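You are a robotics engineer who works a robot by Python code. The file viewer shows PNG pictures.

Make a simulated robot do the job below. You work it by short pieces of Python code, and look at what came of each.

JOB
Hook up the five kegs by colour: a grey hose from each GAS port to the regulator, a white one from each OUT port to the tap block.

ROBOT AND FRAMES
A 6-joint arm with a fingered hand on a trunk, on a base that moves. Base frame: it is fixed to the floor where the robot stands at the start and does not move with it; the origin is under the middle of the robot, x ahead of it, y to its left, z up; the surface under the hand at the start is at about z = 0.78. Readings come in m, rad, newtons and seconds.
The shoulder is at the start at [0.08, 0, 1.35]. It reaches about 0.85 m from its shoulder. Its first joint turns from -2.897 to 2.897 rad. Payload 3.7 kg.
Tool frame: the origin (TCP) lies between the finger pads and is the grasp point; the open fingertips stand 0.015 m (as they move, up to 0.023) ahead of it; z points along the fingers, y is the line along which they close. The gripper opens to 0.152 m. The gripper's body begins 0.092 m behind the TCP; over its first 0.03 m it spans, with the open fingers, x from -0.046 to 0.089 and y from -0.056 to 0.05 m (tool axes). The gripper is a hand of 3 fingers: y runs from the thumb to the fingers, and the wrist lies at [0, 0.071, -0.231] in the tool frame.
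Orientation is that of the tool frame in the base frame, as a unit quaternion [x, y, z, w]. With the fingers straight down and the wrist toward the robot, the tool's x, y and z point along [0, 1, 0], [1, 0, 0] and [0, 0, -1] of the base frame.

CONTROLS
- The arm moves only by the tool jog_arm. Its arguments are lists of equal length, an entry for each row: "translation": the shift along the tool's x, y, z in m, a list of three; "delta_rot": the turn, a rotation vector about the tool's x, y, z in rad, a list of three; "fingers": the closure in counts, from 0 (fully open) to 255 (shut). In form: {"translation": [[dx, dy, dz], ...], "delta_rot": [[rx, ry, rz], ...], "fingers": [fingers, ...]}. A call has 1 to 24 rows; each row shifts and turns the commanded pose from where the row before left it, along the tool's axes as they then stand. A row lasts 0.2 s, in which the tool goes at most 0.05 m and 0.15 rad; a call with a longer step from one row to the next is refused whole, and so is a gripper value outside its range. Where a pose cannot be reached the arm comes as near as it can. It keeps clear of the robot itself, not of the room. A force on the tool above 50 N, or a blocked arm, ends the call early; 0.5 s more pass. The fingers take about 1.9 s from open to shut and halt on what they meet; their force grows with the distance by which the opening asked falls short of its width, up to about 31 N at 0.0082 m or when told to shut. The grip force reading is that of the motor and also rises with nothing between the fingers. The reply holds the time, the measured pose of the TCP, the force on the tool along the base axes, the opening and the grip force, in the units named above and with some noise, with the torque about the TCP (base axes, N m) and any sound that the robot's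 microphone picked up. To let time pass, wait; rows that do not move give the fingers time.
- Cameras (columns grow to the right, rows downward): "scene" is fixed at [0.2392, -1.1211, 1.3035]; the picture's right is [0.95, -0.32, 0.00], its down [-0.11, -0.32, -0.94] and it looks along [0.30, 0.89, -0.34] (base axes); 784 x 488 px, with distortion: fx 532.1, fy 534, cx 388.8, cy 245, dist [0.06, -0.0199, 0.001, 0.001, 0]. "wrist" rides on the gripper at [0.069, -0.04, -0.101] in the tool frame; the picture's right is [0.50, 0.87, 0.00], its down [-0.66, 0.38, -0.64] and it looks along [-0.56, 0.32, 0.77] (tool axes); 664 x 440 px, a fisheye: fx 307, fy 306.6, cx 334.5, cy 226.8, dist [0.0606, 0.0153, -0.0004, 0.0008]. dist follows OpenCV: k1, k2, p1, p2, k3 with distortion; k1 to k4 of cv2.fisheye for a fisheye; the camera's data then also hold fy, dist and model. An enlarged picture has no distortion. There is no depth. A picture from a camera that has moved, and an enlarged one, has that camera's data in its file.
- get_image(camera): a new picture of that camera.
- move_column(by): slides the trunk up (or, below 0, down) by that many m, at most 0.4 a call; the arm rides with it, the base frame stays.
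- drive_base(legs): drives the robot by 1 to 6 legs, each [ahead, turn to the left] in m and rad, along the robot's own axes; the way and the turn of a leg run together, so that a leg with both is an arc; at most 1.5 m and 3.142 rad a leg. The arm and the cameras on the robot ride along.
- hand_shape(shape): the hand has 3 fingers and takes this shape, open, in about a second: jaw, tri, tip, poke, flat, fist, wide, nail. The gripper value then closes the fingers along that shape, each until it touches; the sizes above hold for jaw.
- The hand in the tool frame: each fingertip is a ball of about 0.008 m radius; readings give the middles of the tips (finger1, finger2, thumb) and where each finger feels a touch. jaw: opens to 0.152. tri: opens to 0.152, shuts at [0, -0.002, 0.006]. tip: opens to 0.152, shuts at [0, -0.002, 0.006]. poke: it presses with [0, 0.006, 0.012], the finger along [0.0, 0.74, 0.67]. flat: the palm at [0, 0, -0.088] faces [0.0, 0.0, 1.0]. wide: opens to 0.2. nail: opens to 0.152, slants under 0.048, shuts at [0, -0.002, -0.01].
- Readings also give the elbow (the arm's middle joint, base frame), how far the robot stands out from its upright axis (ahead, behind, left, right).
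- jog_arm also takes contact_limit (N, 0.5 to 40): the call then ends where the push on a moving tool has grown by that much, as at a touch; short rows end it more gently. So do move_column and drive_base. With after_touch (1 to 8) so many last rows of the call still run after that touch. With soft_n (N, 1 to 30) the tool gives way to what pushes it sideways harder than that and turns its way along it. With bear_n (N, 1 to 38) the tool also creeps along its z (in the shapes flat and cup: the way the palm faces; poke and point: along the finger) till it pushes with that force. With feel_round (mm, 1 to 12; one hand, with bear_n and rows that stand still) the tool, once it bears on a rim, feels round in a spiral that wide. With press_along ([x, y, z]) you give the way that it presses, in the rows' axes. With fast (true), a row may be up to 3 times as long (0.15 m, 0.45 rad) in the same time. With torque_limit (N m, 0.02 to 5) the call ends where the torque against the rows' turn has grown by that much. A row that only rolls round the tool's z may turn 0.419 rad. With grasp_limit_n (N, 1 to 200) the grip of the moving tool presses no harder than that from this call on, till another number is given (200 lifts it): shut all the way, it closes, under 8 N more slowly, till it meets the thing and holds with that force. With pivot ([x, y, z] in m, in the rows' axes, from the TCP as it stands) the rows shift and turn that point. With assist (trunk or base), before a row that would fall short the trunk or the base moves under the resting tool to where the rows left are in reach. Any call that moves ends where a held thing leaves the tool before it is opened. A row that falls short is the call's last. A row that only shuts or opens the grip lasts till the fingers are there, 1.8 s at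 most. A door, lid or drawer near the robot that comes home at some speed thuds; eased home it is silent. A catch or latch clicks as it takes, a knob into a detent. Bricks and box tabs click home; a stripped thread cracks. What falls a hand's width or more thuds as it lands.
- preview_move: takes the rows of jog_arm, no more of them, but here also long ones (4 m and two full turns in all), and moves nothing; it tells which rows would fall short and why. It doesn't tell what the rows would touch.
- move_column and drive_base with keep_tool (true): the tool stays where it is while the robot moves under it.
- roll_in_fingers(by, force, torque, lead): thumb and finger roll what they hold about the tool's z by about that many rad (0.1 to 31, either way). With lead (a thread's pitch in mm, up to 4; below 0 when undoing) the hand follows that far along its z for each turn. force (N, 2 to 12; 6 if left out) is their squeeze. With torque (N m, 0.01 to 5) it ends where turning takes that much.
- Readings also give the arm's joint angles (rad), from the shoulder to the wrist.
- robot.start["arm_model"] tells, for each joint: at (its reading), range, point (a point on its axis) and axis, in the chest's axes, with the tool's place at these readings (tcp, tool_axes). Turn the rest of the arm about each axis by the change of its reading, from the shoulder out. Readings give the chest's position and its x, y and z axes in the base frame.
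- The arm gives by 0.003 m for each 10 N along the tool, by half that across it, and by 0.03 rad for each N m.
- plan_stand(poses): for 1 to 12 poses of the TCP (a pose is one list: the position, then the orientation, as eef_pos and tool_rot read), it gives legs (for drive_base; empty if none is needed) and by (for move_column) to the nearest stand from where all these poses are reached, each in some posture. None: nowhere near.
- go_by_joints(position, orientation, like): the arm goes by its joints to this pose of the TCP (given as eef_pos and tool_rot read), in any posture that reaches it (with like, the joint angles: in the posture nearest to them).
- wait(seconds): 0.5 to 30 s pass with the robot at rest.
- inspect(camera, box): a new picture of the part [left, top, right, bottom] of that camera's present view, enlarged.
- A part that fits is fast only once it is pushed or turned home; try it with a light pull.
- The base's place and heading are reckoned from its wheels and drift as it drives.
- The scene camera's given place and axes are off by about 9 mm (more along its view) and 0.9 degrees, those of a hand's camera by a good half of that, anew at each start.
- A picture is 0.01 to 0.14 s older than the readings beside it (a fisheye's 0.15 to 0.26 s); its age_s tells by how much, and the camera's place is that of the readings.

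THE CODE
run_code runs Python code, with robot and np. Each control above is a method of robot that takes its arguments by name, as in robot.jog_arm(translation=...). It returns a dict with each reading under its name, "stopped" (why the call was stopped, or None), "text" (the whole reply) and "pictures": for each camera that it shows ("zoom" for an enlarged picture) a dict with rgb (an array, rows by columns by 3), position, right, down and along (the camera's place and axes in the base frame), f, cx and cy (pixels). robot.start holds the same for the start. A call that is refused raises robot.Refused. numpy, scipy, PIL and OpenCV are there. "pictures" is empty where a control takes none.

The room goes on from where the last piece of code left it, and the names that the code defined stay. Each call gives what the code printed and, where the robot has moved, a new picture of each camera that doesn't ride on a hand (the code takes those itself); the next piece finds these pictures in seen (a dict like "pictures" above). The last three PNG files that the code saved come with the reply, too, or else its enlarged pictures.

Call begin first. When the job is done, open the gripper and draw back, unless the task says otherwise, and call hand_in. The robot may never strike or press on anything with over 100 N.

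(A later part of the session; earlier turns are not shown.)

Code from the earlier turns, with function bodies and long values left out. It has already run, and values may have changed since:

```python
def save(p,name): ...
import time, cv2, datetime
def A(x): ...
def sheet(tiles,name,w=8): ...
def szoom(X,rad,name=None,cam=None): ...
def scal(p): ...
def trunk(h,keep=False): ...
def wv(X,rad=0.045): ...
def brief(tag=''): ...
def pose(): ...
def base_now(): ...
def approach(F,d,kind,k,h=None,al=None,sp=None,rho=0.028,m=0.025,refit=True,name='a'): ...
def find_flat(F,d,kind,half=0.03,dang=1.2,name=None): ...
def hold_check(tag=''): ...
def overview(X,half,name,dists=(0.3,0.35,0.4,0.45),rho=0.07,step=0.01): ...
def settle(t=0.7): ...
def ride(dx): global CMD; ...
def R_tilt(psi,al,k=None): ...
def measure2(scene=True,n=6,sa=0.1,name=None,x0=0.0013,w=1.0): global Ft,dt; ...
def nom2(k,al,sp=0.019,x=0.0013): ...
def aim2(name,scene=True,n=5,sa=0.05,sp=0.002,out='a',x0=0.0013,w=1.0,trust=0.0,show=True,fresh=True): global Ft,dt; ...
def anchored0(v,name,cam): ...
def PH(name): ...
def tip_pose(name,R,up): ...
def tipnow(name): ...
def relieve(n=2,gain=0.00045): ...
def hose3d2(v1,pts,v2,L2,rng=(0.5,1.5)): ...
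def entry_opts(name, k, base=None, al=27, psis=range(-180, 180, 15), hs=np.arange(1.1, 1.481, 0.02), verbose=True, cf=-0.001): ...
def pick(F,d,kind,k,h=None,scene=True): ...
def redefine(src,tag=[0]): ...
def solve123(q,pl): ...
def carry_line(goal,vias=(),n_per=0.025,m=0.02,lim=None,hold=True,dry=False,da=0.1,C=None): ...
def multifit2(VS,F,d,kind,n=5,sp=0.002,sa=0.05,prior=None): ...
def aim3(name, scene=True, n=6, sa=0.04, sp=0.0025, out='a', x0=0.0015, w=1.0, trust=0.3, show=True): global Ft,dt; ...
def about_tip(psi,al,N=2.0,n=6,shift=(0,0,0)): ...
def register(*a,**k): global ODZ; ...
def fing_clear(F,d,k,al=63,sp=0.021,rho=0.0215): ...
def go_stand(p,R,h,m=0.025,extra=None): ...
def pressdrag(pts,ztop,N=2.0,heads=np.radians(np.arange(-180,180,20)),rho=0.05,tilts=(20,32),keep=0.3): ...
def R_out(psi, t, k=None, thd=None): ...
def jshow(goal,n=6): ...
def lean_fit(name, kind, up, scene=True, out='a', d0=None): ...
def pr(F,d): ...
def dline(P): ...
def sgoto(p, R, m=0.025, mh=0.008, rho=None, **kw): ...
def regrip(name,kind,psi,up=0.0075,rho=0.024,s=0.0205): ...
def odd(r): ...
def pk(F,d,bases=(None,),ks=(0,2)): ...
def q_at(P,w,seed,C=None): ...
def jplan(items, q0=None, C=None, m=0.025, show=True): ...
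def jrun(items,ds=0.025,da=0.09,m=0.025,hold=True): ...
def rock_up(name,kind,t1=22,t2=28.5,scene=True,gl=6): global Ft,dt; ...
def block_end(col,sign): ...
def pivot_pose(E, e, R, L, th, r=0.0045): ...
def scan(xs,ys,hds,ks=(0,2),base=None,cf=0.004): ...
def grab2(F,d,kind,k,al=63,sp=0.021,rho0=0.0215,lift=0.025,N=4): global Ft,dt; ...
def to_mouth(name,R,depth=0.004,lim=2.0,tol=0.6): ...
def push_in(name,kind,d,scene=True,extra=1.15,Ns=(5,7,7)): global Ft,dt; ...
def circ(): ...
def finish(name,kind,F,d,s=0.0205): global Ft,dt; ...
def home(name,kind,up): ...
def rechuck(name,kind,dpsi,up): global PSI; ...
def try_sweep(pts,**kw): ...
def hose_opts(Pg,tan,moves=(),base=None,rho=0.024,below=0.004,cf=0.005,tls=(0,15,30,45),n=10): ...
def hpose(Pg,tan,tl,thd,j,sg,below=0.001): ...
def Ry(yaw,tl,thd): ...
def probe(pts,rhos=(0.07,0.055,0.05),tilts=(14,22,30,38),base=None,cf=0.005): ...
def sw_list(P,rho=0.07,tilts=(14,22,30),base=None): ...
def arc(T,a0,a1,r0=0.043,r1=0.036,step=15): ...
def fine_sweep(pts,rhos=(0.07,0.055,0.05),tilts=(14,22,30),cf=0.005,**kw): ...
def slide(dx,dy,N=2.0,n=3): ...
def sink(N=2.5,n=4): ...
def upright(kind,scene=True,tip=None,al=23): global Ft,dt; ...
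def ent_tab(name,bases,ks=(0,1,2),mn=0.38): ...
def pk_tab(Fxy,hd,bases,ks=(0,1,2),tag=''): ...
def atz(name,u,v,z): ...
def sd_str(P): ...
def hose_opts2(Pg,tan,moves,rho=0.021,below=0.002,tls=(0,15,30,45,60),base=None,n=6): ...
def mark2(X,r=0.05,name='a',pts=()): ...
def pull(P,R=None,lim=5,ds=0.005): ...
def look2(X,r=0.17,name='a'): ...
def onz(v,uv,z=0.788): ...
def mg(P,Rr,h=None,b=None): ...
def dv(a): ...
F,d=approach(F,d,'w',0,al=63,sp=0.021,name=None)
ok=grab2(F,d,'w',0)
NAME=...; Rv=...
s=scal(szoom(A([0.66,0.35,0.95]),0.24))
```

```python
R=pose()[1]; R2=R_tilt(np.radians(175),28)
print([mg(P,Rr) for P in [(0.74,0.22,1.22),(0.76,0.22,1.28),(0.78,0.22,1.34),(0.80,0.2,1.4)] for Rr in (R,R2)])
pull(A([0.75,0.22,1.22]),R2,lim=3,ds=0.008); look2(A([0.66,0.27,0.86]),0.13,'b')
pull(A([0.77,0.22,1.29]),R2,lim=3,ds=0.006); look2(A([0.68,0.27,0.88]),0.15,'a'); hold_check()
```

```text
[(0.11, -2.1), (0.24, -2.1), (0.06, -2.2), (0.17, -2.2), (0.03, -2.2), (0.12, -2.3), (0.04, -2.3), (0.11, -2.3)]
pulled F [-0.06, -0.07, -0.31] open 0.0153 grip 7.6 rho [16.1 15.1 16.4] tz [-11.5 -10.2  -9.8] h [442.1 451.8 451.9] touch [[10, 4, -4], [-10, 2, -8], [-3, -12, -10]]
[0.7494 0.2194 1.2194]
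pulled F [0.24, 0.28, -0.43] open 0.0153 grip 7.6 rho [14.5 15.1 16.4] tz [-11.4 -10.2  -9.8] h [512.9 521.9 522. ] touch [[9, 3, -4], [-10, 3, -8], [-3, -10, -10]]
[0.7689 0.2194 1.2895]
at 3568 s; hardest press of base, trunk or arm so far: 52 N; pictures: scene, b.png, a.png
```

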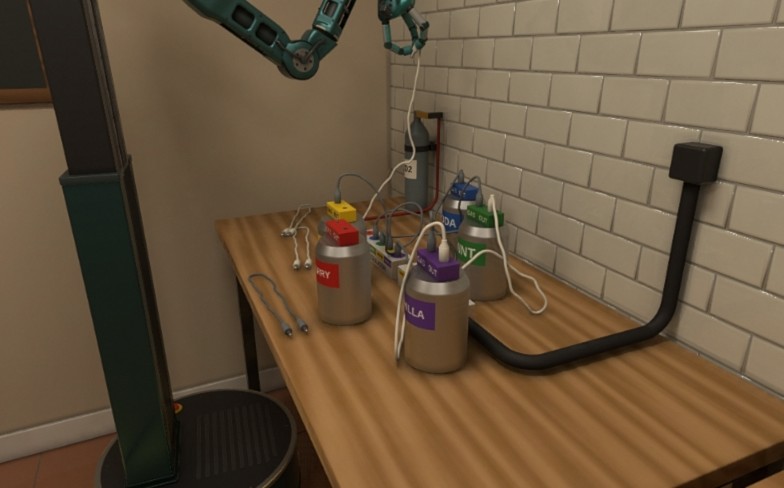

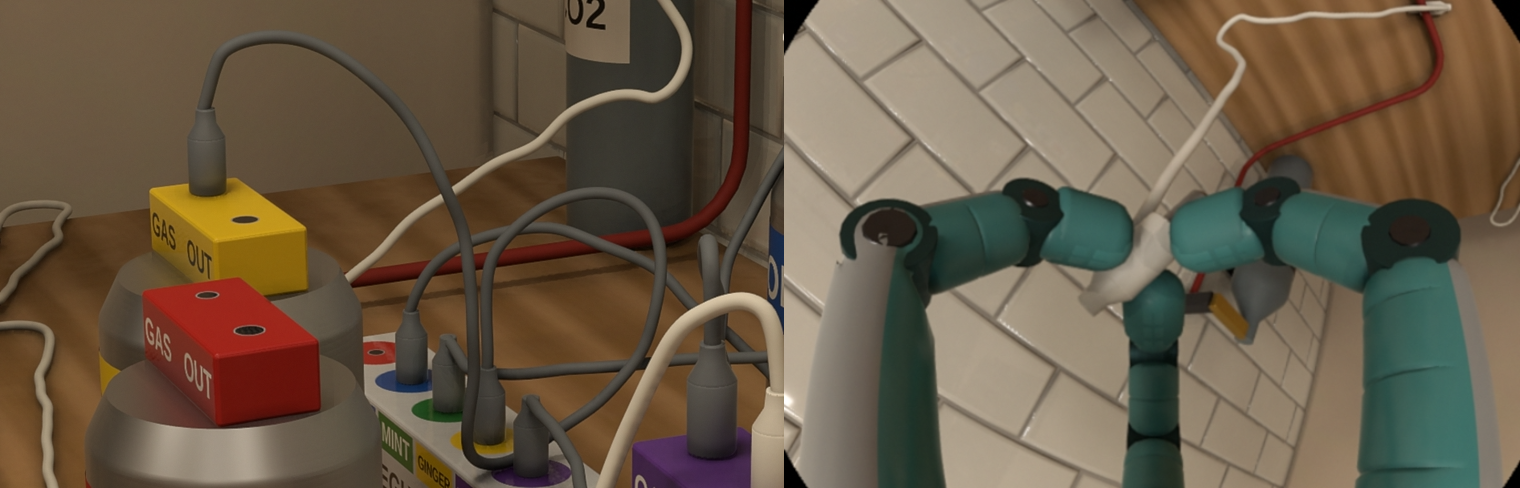

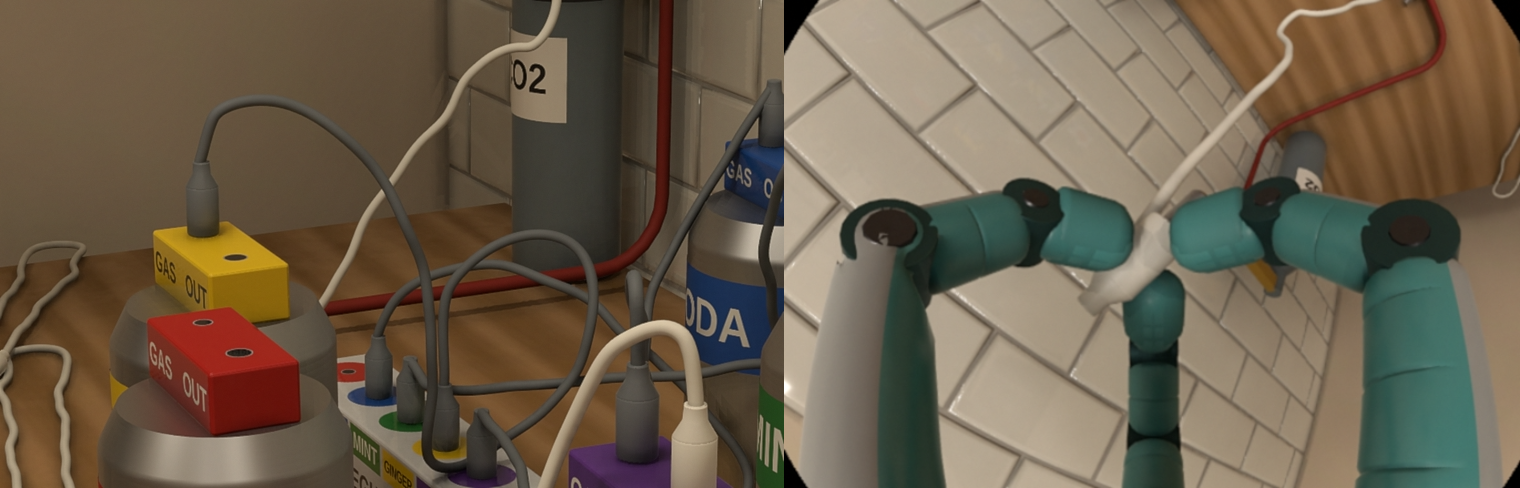

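```python
pull(A([0.775,0.225,1.35]),R2,lim=2.5,ds=0.005); look2(A([0.68,0.27,0.86]),0.13,'b'); hold_check()
pull(A([0.78,0.225,1.40]),R2,lim=2.5,ds=0.005); settle(1.0); look2(A([0.72,0.25,0.86]),0.14,'a'); hold_check()
```

```text
STOP: stopped in row 11: the force on the tool changed by as much as was asked; the commanded po
goto err [0.0012 0.0005 0.0178] [-0.0037 -0.0035  0.0023]
pull: stopped in row 11: the force on the tool changed by as much as was asked; the commanded pose now lies on the row's line, as far along as the tool got
pulled F [-0.7, 0.32, -2.65] open 0.0148 grip 11.0 rho [16.2 15.1 14.9] tz [-11.5 -10.2  -9.7] h [552.9 562.6 562.1] touch [[8, 4, -4], [-10, 2, -8], [-2, -10, -8]]
[0.7724 0.2227 1.3302]
STOP: stopped in row 3: the force on the tool changed by as much as was asked; the commanded pos
goto err [0.005  0.0015 0.0645] [-0.0037 -0.0035  0.0023]
pull: stopped in row 3: the force on the tool changed by as much as was asked; the commanded pose now lies on the row's line, as far along as the tool got
pulled F [-1.61, 0.68, -4.06] open 0.0147 grip 10.7 rho [16.2 15.1 14.9] tz [-11.5 -10.2  -9.7] h [558.5 568.2 567.7] touch [[8, 5, -4], [-10, 2, -8], [-3, -10, -9]]
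[0.7748 0.2235 1.3358]
at 3574 s; hardest press of base, trunk or arm so far: 52 N; pictures: scene, b.png, a.png
```

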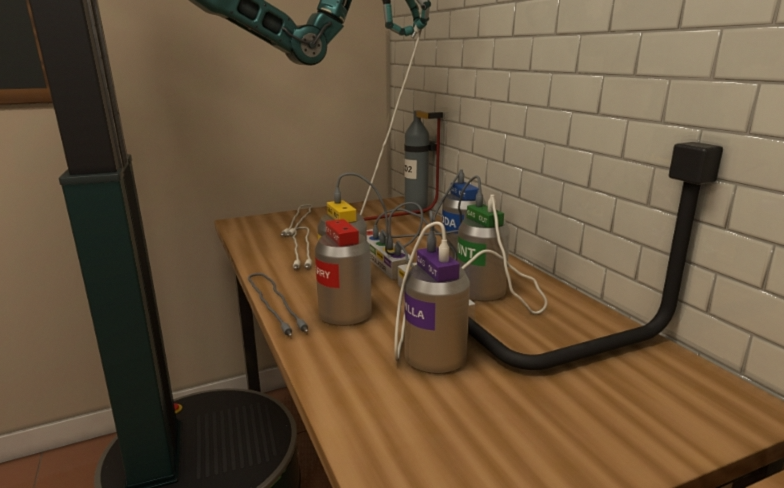

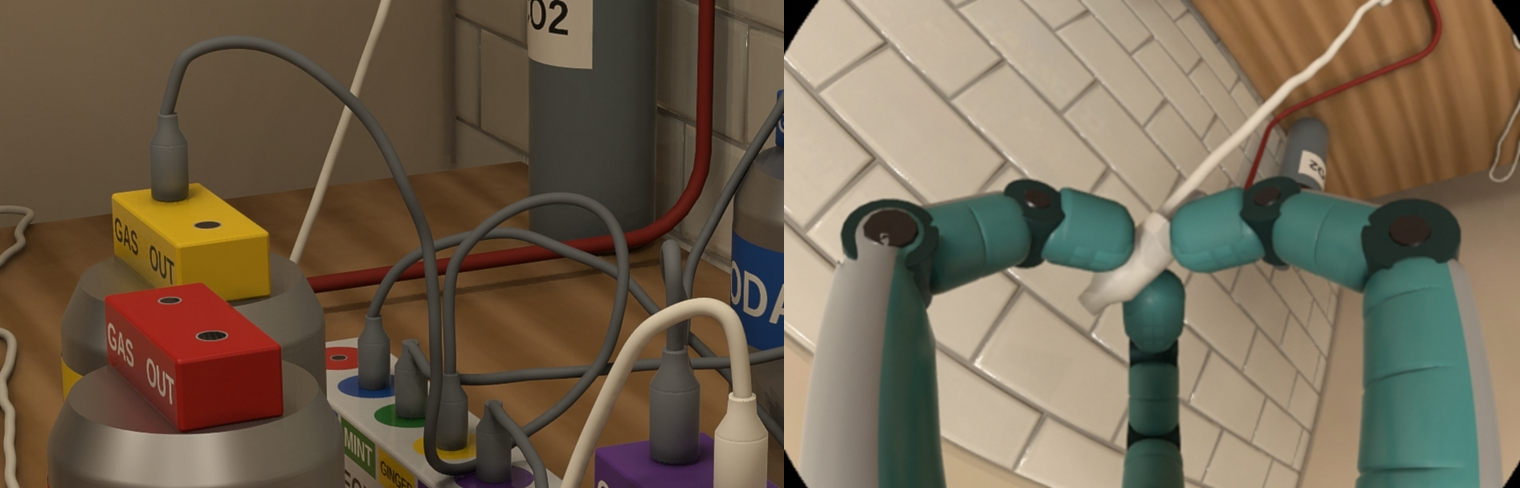

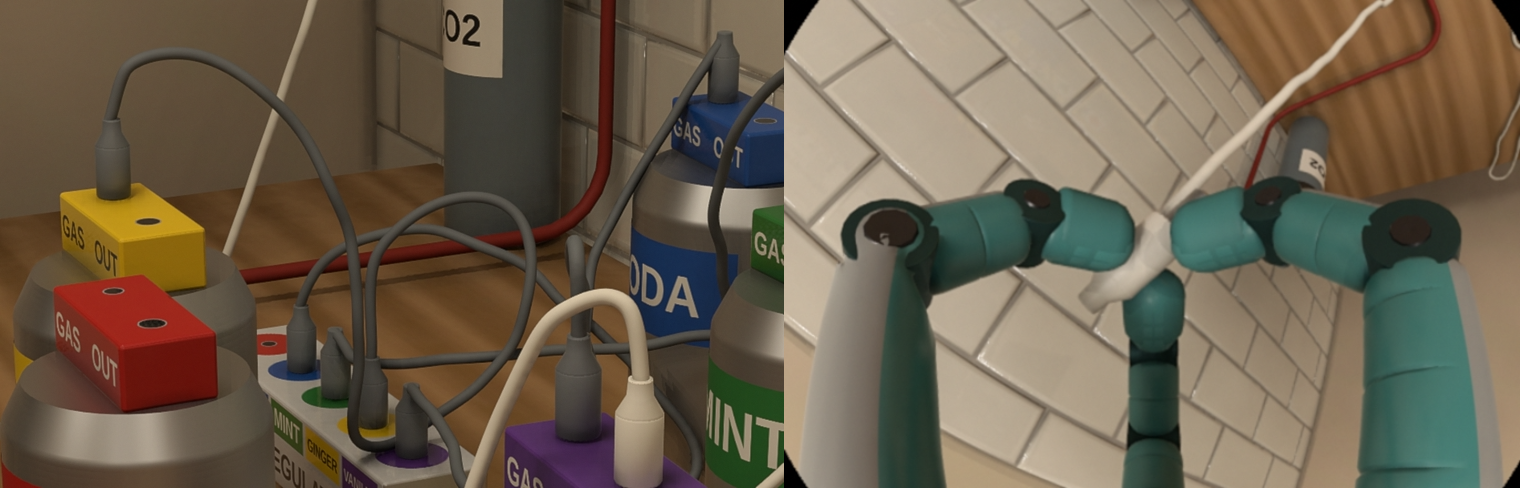

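```python
pull(A([0.77,0.23,1.25]),R2,ds=0.01,lim=8); hold_check()
ride(-0.30); hold_check(); brief(); look2(A([0.55,0.27,0.86]),0.14,'b'); p=pose()[0]
pull(A([p[0],0.25,1.33]),R2,ds=0.005,lim=2); look2(A([0.55,0.27,0.86]),0.14,'a')
```

```text
pulled F [0.15, -0.22, 0.03] open 0.0147 grip 7.8 rho [14.  15.7 14.9] tz [ -8.7 -10.7  -9.7] h [472.4 484.3 483.3] touch [[8, 5, -4], [-10, 2, -10], [-3, -10, -10]]
[0.7688 0.2299 1.2513]
ride clearance 0.15702406297518312
None {} [-0.1709  0.2187  0.0018]
 F [0.15, -0.31, -0.62] open 0.0149 grip 7.7 rho [15.2 15.7 14.9] tz [-10.  -10.7  -9.7] h [473.2 484.4 483.5] touch [[8, 4, -4], [-10, 2, -10], [-3, -10, -10]]
pulled F [0.09, 0.2, -0.41] open 0.0147 grip 8.0 rho [15.2 15.4 16.3] tz [-10.  -10.2  -9.7] h [551.7 562.5 562.4] touch [[8, 5, -3], [-10, 2, -10], [-3, -10, -10]]
[0.4713 0.2494 1.33  ]
at 3587 s; hardest press of base, trunk or arm so far: 52 N; pictures: scene, b.png, a.png
```

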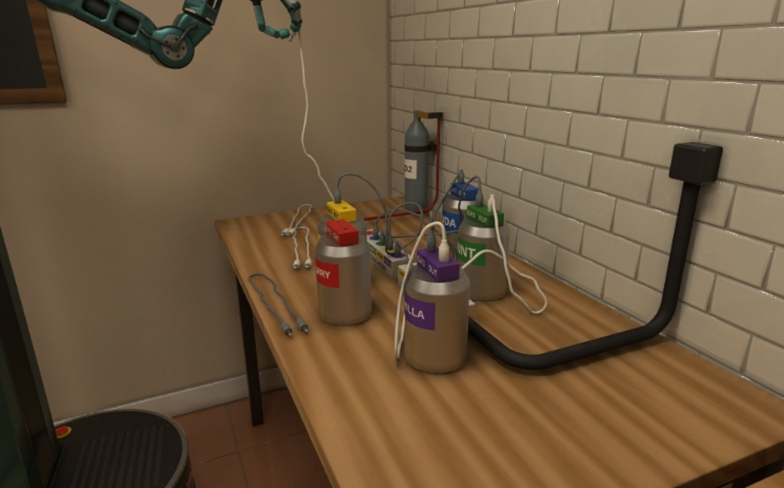

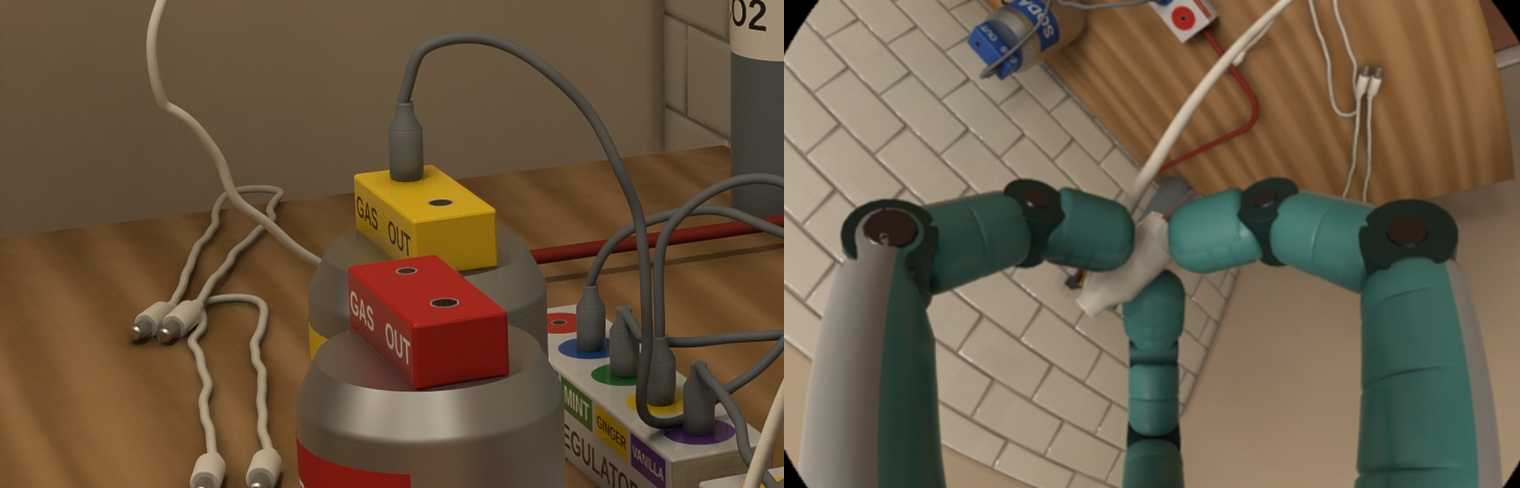

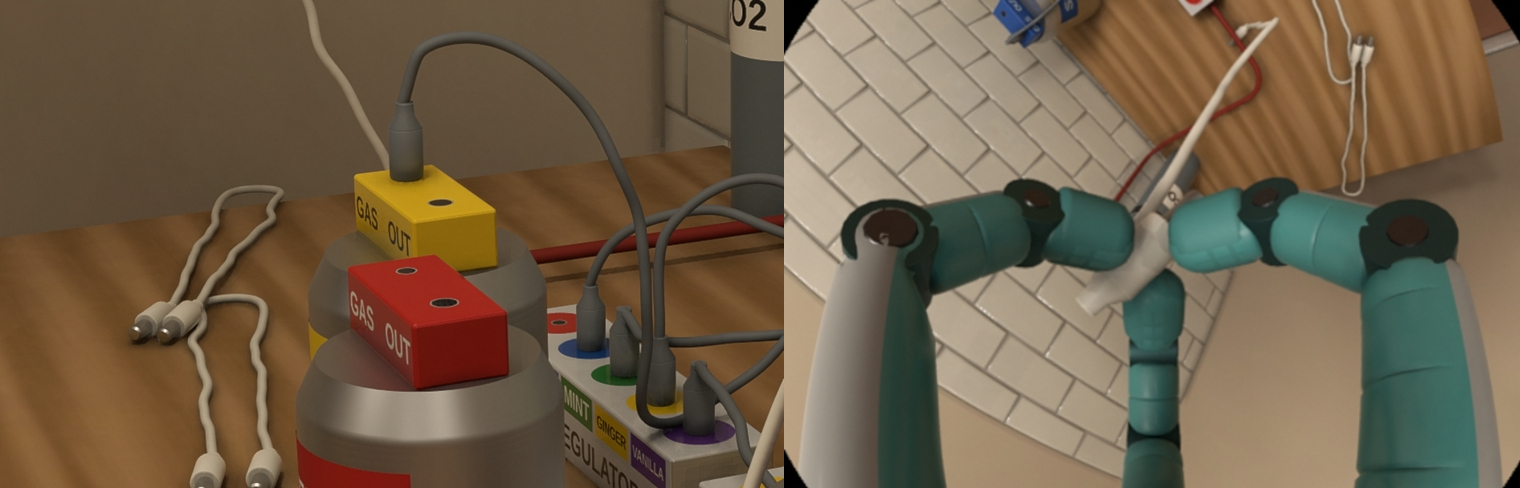

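```python
pull(A([p[0]-0.02,0.24,1.22]),R2,ds=0.01); ride(-0.16); hold_check(); brief(); print(pose()[0])
def wz(X,r,name):
    v=wv(A(X),r); save(v,name+'.png'); return v
wz([0.58,0.27,0.79],0.1,'b')
p=pose()[0]; pull(A([p[0]-0.05,0.24,1.22]),R2,ds=0.005,lim=2); wz([0.58,0.27,0.79],0.1,'a')
```

```text
pulled F [-0.17, 0.06, -0.38] open 0.0148 grip 8.5 rho [15.2 15.4 15.2] tz [-10.  -10.2  -9.6] h [442.9 453.7 453.5] touch [[7, 4, -3], [-10, 1, -9], [-3, -10, -10]]
[0.4527 0.2372 1.2212]
ride clearance 0.2654598836977809
None {} [-0.3311  0.2173  0.0028]
 F [0.03, -0.04, -0.56] open 0.0146 grip 7.6 rho [15.2 15.4 15.2] tz [-10.  -10.2  -9.6] h [441.1 451.9 451.6] touch [[9, 5, -3], [-10, 2, -10], [-3, -10, -10]]
[0.2929 0.236  1.2194]
pulled F [-0.1, 0.06, -0.09] open 0.0148 grip 7.9 rho [15.2 15.4 15.2] tz [-11.1 -10.2  -9.6] h [443.4 453.2 452.9] touch [[8, 5, -4], [-10, 2, -10], [-3, -10, -10]]
[0.2414 0.2406 1.2207]
at 3599 s; hardest press of base, trunk or arm so far: 52 N; pictures: scene, b.png, a.png
```

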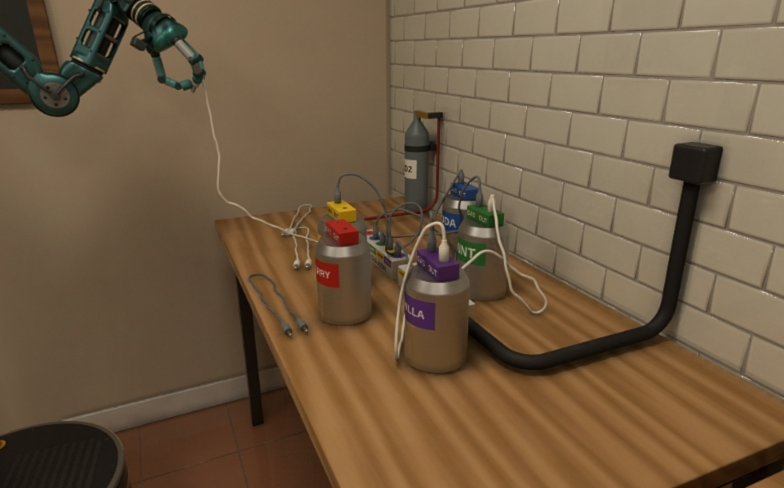

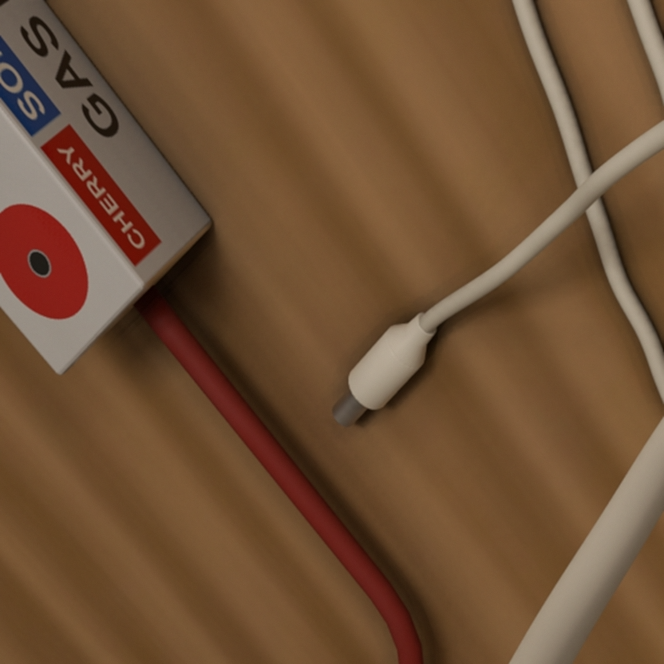

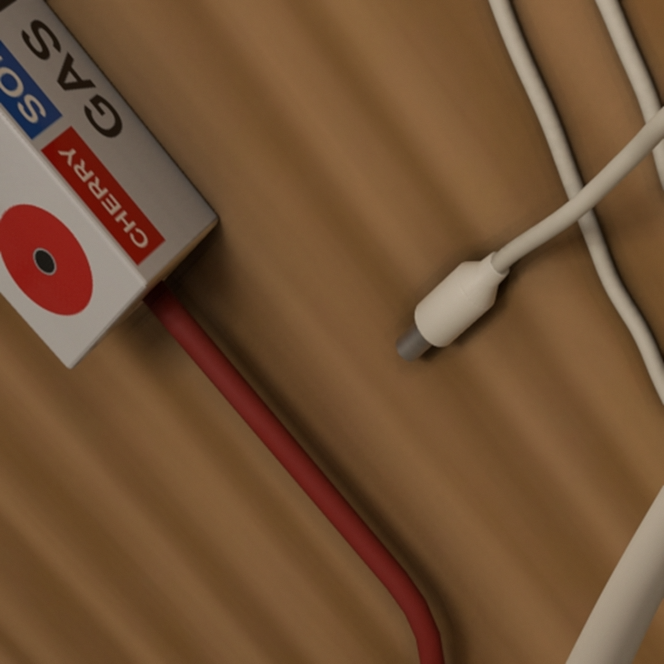

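```python
print(mg((0.31,0.26,1.30),R2),mg((0.33,0.27,1.45),R2),mg((0.35,0.27,1.47),R2))
pull(A([0.32,0.26,1.28]),R2,ds=0.012); ride(0.16); hold_check(); p=pose()[0]
pull(A([p[0]+0.02,0.27,1.38]),R2,ds=0.01); pull(A([p[0]+0.03,0.27,1.45]),R2,ds=0.006); settle(1.0); hold_check()
look2(A([0.52,0.27,0.9]),0.14,'a')
```

```text
(0.13, -2.2) (0.03, -2.3) (0.08, -2.2)
pulled F [0.04, 0.17, 0.08] open 0.0147 grip 7.8 rho [14.1 15.4 15.2] tz [-10.1 -10.2  -9.6] h [502.5 512.6 512.3] touch [[8, 5, -3], [-10, 2, -9], [-3, -10, -10]]
[0.3184 0.2588 1.2801]
ride clearance 0.3157364603910499
None {} [-0.1716  0.2218  0.0018]
pulled F [0.41, 0.16, -0.06] open 0.0143 grip 7.5 rho [14.1 15.4 15.2] tz [-10.1 -10.2  -9.6] h [600.1 610.2 609.9] touch [[8, 5, -3], [-10, 1, -9], [-2, -10, -10]]
[0.4954 0.2692 1.3777]
pulled F [0.1, 0.11, -0.28] open 0.0143 grip 8.2 rho [14.1 15.4 15.2] tz [-10.1 -10.2  -9.6] h [671.2 681.3 681.2] touch [[8, 6, -3], [-10, 2, -9], [-3, -10, -10]]
[0.5055 0.2701 1.4489]
at 3618 s; hardest press of base, trunk or arm so far: 52 N; pictures: scene, a.png
```

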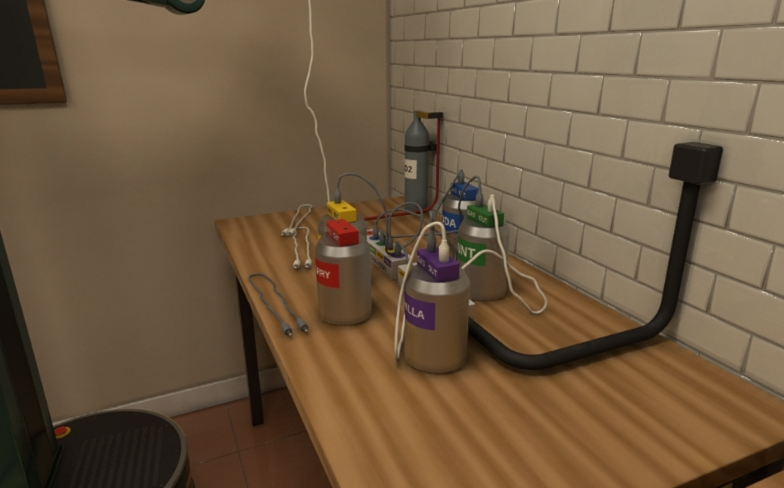

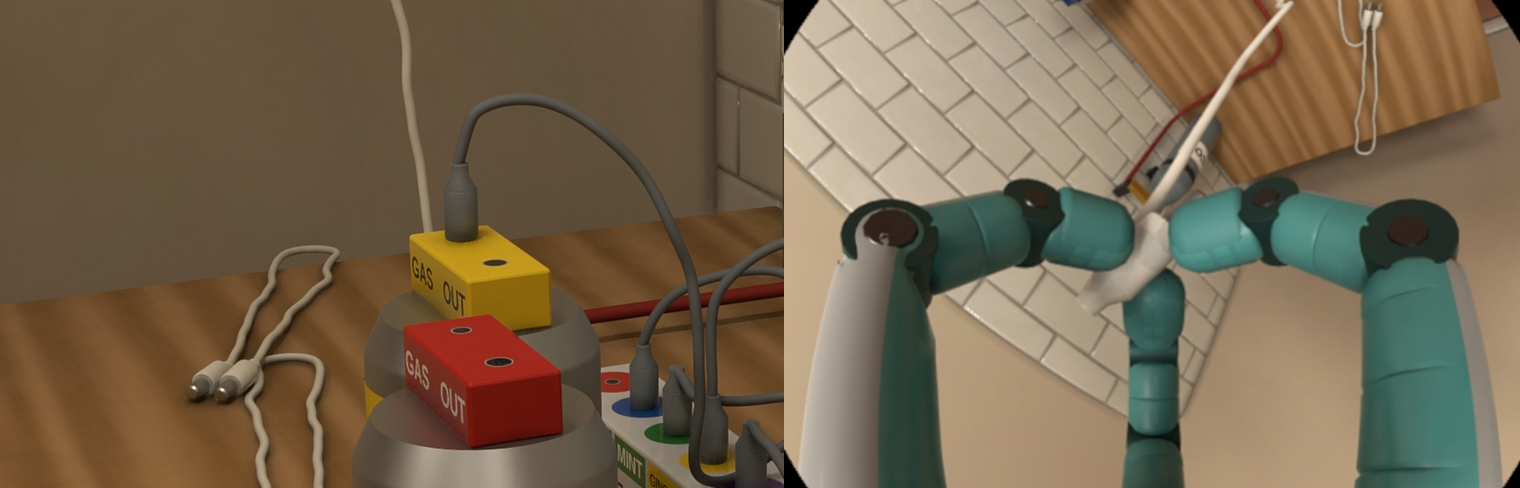

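```python
p=pose()[0]; pull(A([p[0]+0.01,0.28,1.47]),R2,ds=0.006); ride(0.12); ride(0.12); settle(1.5); hold_check(); brief(); print(pose()[0])
s=look2(A([0.76,0.28,0.86]),0.12,'a')
```

```text
pulled F [-0.39, 0.51, -0.18] open 0.0143 grip 7.8 rho [14.1 15.4 15.2] tz [-10.1 -10.2  -9.6] h [692.  702.2 702. ] touch [[8, 5, -3], [-10, 2, -9], [-3, -10, -10]]
[0.5161 0.2804 1.4697]
ride clearance 0.2801806089643244
None {} [-0.0559  0.22    0.0008]
ride clearance 0.16527159576237804
None {} [0.0677 0.2172 0.0038]
 F [0.0, -0.11, -0.55] open 0.0143 grip 7.0 rho [14.1 15.4 15.2] tz [-10.1 -10.2  -9.6] h [691.7 701.9 701.7] touch [[8, 6, -3], [-10, 3, -9], [-3, -9, -9]]
[0.7564 0.2833 1.4694]
at 3628 s; hardest press of base, trunk or arm so far: 52 N; pictures: scene, a.png
```

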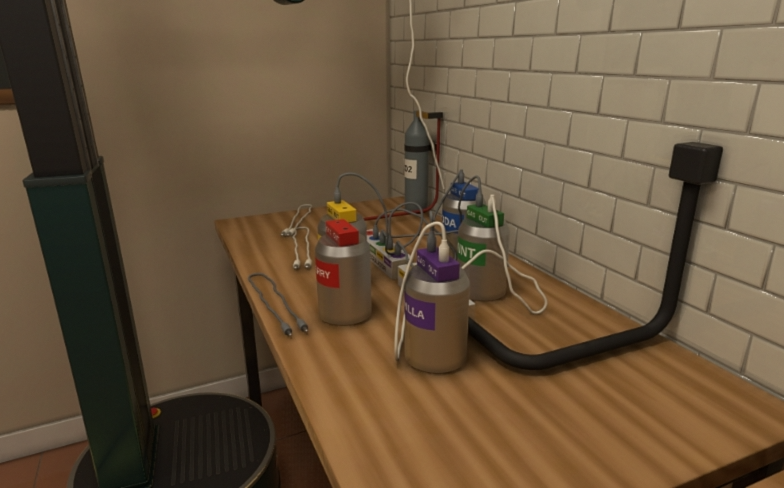

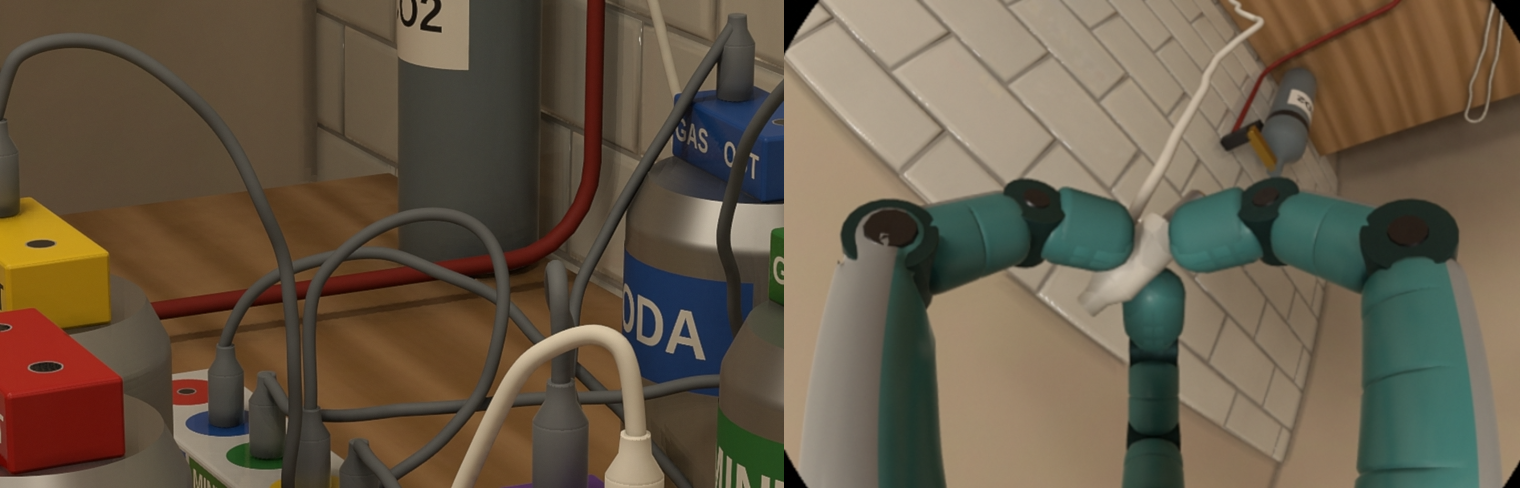

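```python
T=[]
for i in range(4):
    settle(1.3); s=scal(szoom(A([0.78,0.28,0.92]),0.16)); T.append(cv2.resize(s['rgb'],(600,374)))
sheet(T,'a.png',2); brief()
```

```text
F [0.07, -0.05, -0.69] open 0.0149 grip 7.8 rho [14.1 15.4 15.1] tz [-10.1 -10.2  -9.3] h [691.8 702.  701.6] touch [[8, 5, -4], [-10, 2, -9], [-4, -11, -9]]
at 3637 s; hardest press of base, trunk or arm so far: 52 N; pictures: scene, a.png
```

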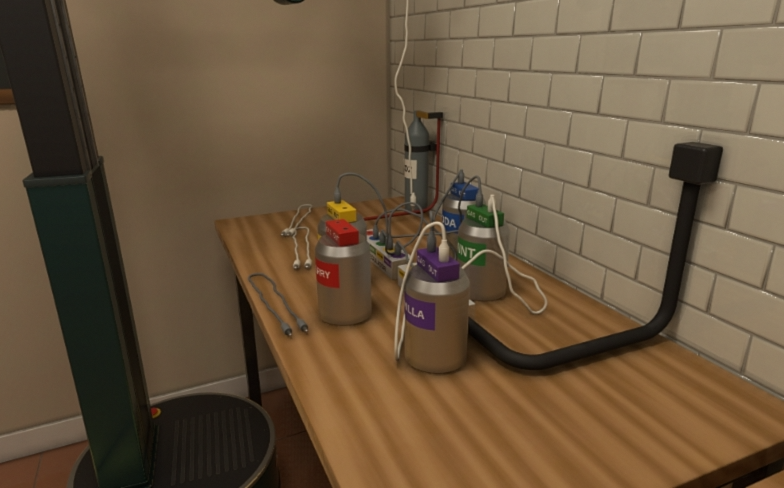

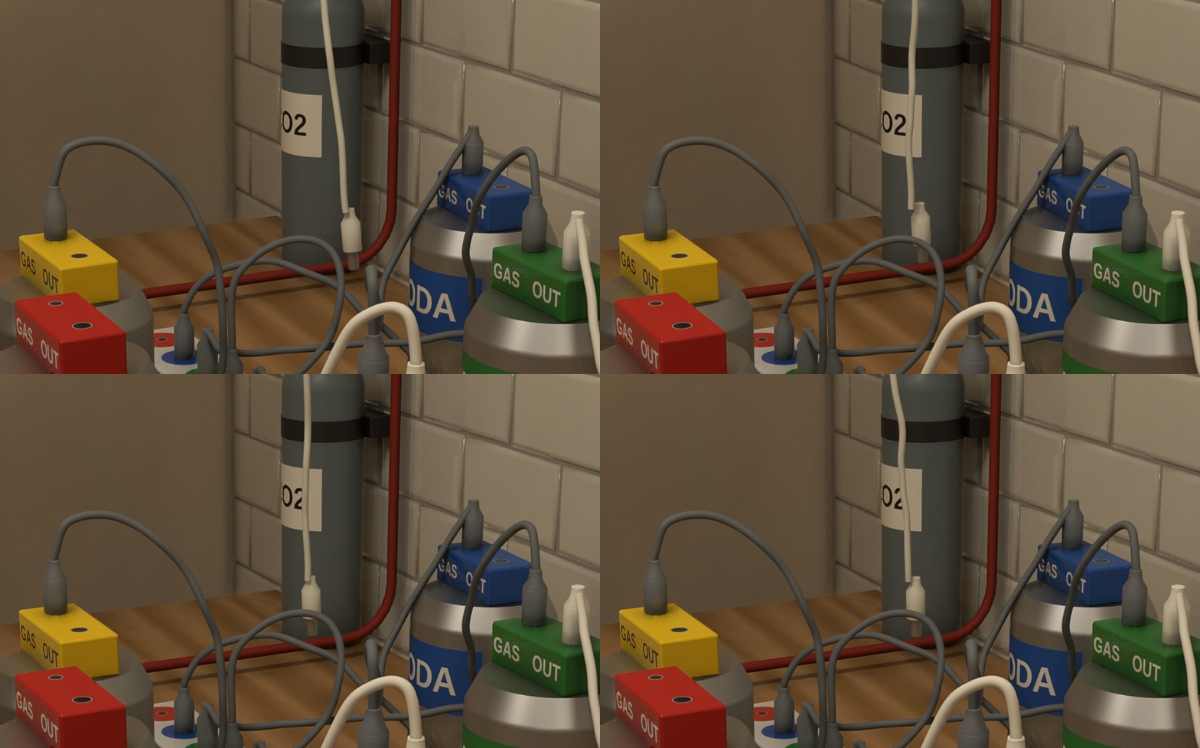

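```python
pull(A([0.755,0.26,1.43]),R2,ds=0.005); settle(1.0); pull(A([0.755,0.25,1.395]),R2,ds=0.005); pull(A([0.765,0.20,1.35]),R2,ds=0.006); pull(A([0.76,0.16,1.28]),R2,ds=0.008); hold_check()
look2(A([0.78,0.22,0.92]),0.16,'b')
ride(0.11); print(pose()[0],base_now()); pull(A([0.865,0.14,1.19]),R_tilt(np.radians(170),26),ds=0.01); hold_check()
look2(A([0.8,0.18,0.95]),0.16,'a')
```

```text
pulled F [0.02, 0.45, -0.38] open 0.0148 grip 7.8 rho [15.  15.4 15.9] tz [-11.  -10.2 -10.7] h [653.  662.8 663.6] touch [[8, 5, -4], [-10, 1, -10], [-3, -10, -10]]
[0.754  0.2583 1.4303]
pulled F [-0.28, 0.19, -0.81] open 0.0145 grip 7.7 rho [14.8 15.  15.2] tz [ -9.8 -10.   -9.7] h [615.  625.4 625.8] touch [[8, 5, -4], [-10, 2, -9], [-3, -10, -10]]
[0.7559 0.25   1.3933]
pulled F [-0.16, 0.08, -0.74] open 0.0153 grip 7.8 rho [14.8 15.3 15.9] tz [-10.5 -10.8 -11.4] h [572.1 582.9 583.7] touch [[8, 5, -5], [-11, 2, -8], [-3, -11, -10]]
[0.7656 0.1995 1.3498]
pulled F [0.09, -0.01, 0.17] open 0.0153 grip 8.0 rho [14.8 15.3 15.9] tz [-10.5 -10.8 -11.4] h [502.  512.7 513.5] touch [[8, 5, -4], [-10, 2, -9], [-3, -9, -10]]
[0.7588 0.1594 1.2796]
ride clearance 0.06178788615845278
None {} [0.1782 0.2232 0.0068]
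[0.8693 0.1599 1.2805] [0.178  0.2232 0.0068]
pulled F [0.05, -0.06, -0.37] open 0.0156 grip 7.8 rho [14.8 15.3 15.9] tz [-10.5 -10.8 -11.4] h [412.2 422.4 423.2] touch [[8, 4, -4], [-10, 2, -10], [-3, -9, -10]]
[0.8663 0.139  1.1893]
at 3661 s; hardest press of base, trunk or arm so far: 52 N; pictures: scene, b.png, a.png
```

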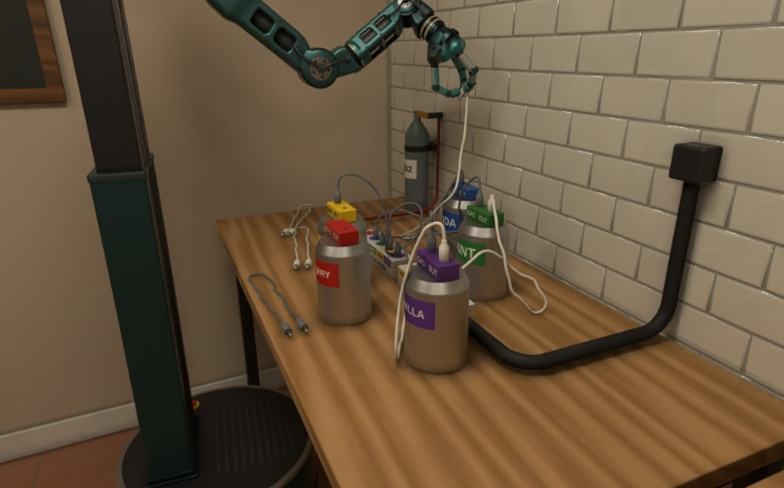

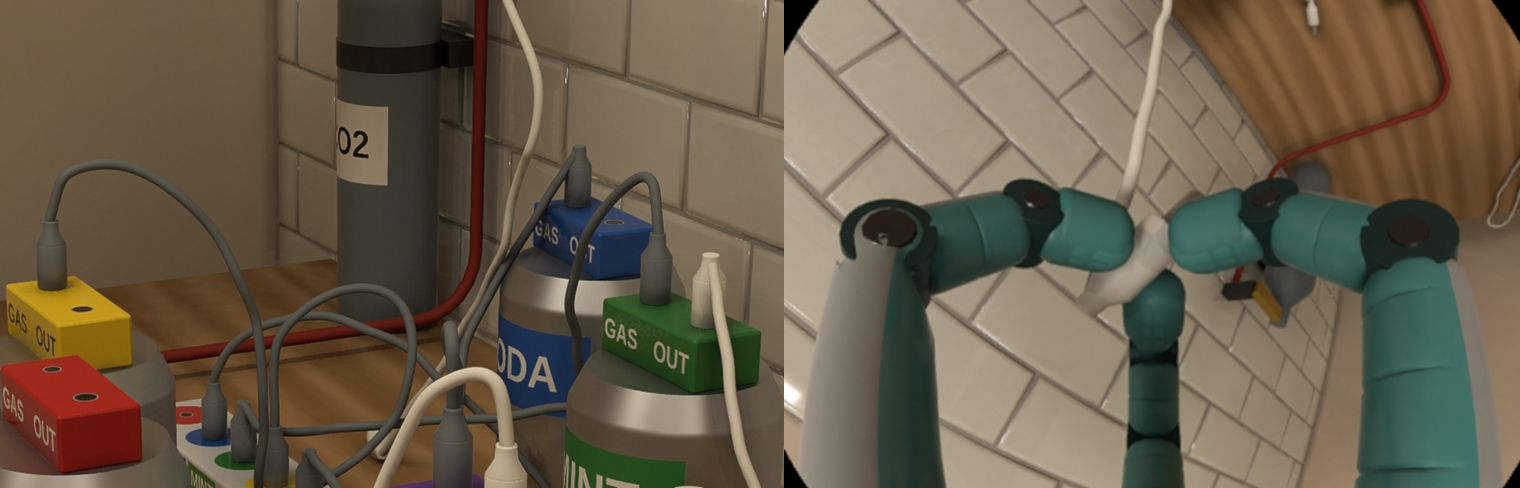

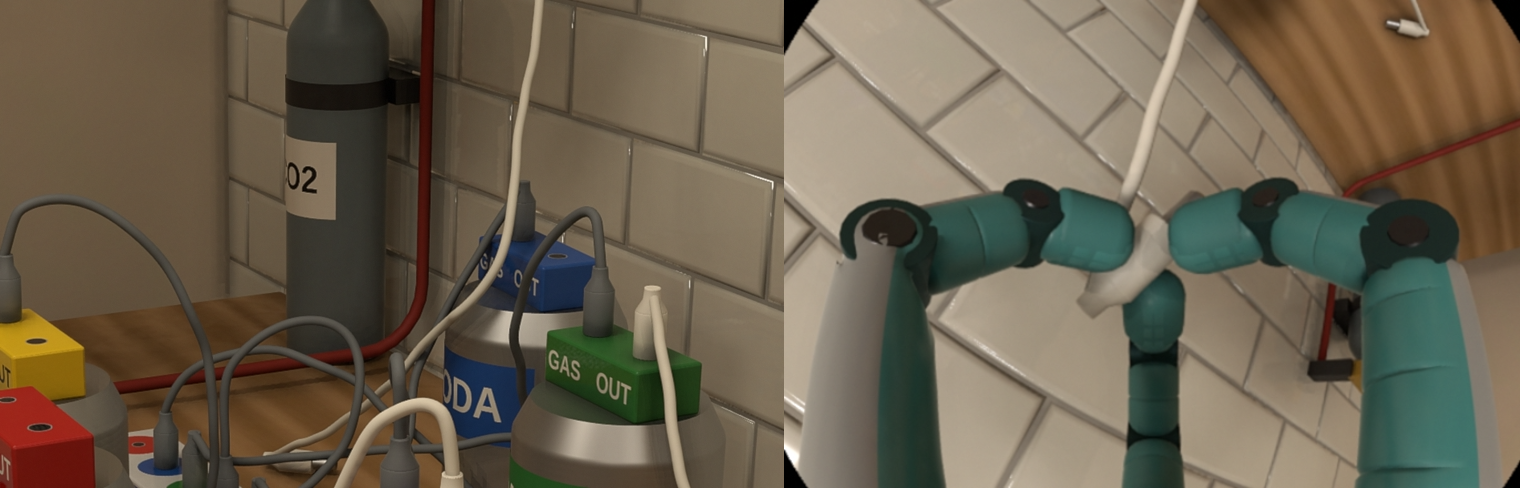

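```python
pull(A([0.865,0.0,1.16]),R_tilt(np.radians(166),25),ds=0.01); hold_check(); look2(A([0.82,0.05,1.0]),0.12,'b')
pull(A([0.86,0.0,1.09]),R_tilt(np.radians(165),24),ds=0.008); hold_check(); look2(A([0.82,0.05,0.98]),0.11,'a')
```

```text
pulled F [-0.01, -0.03, -0.31] open 0.0156 grip 8.0 rho [14.8 15.3 15.9] tz [-10.5 -10.8 -11.4] h [383.6 393.2 394.2] touch [[8, 5, -4], [-10, 2, -10], [-3, -10, -10]]
[ 0.8668 -0.0013  1.1603]
pulled F [0.03, 0.11, 0.16] open 0.0156 grip 7.9 rho [14.8 15.3 15.9] tz [-10.5 -10.8 -11.4] h [313.5 322.7 323.7] touch [[7, 5, -4], [-10, 2, -10], [-3, -10, -10]]
[ 0.8602 -0.0007  1.0898]
at 3672 s; hardest press of base, trunk or arm so far: 52 N; pictures: scene, b.png, a.png
```

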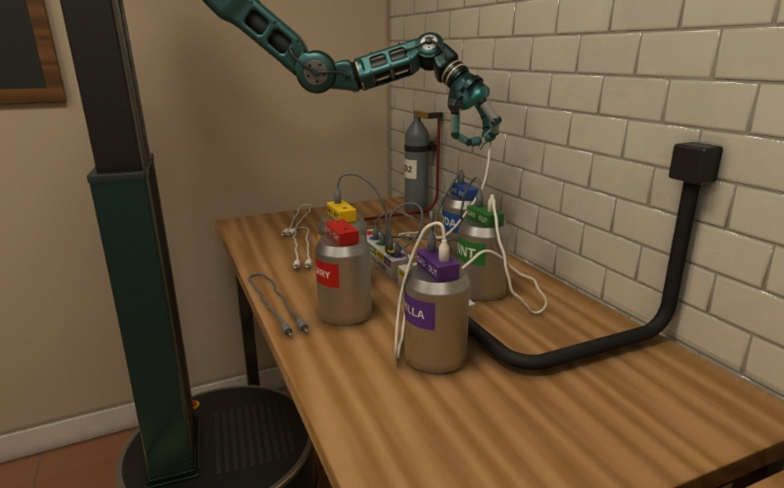

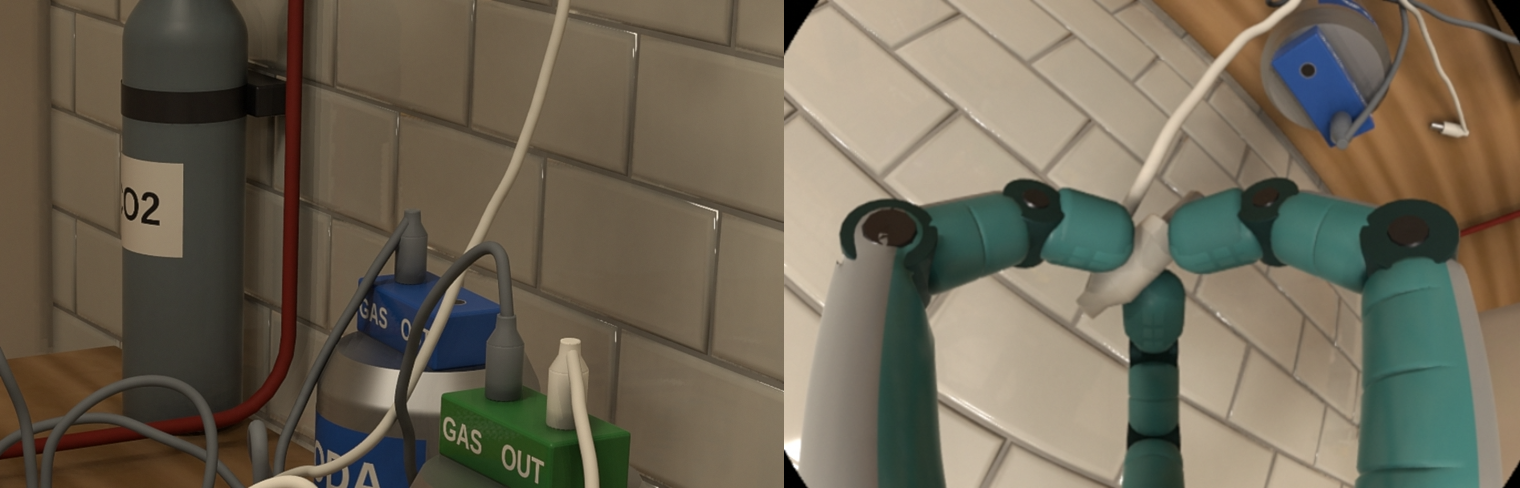

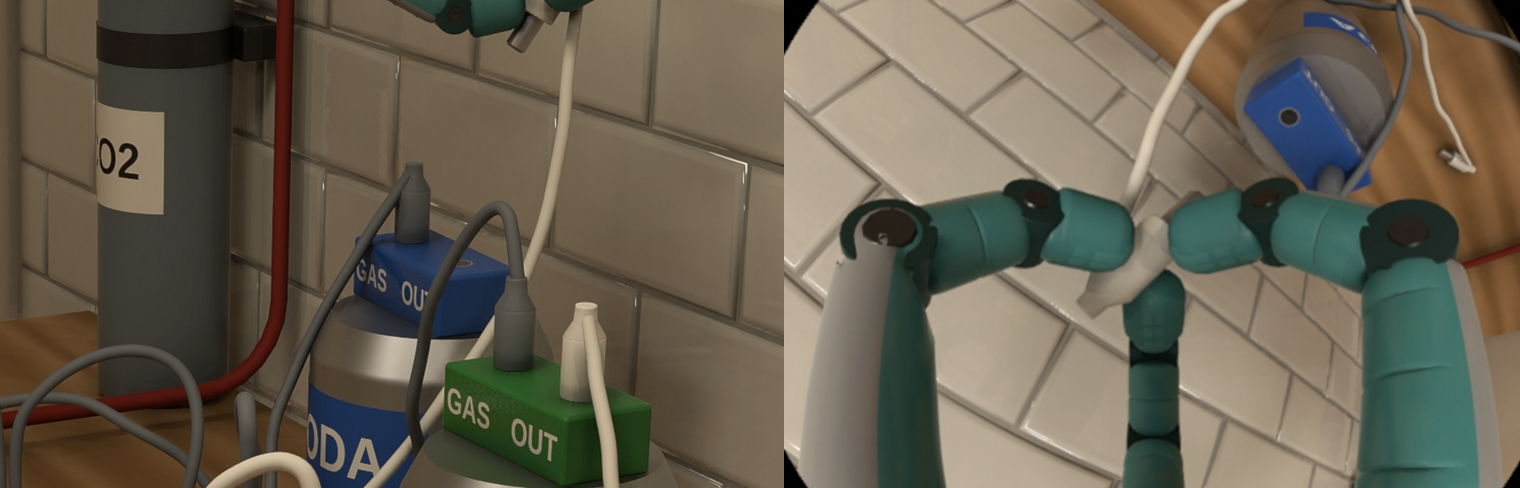

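```python
sgoto(*tip_pose(NAME,Rv,0.035),ds=0.01); e=aim3(NAME,x0=0.001,w=0.5,sa=0.08,n=8,out='b')
sgoto(*tip_pose(NAME,Rv,0.012),mh=0.002,ds=0.008); e=aim3(NAME,x0=0.001,w=0.5,sa=0.04); brief()
```

```text
scene pre-shift [-1.   0.6  0.1]
alpha 54.4 side 0.8  sp 17.3  axis offset from pinch (u,v,z) mm [-1.1 -1.4  1.5]
   [(85, 93, 194), (96, 124, 200)] [[-0.2, -0.6]] fresh tri gap 0.0 hole [-0.3  1.3 -0.7] tip-hole [ 3.2 -1.4 36.7] tilt 30.4
   scene pre-shift [-0.9  0.4 -0.3]
alpha 56.2 side -1.0  sp 17.3  axis offset from pinch (u,v,z) mm [-1.1 -1.6  1.6]
   [(102, 109, 193), (92, 103, 201)] [[0.2, 0.1]] fresh tri gap 0.1 hole [-0.3  1.8 -0.5] tip-hole [-0.7 -0.3 12.7] tilt 32.4
 F [-0.01, 0.07, -0.23] open 0.0156 grip 7.9 rho [14.8 15.3 15.9] tz [-10.5 -10.8 -11.4] h [226.6 235.9 236.6] touch [[7, 5, -4], [-10, 2, -10], [-3, -10, -10]]
at 3676 s; hardest press of base, trunk or arm so far: 52 N; pictures: scene, b.png, a.png
```

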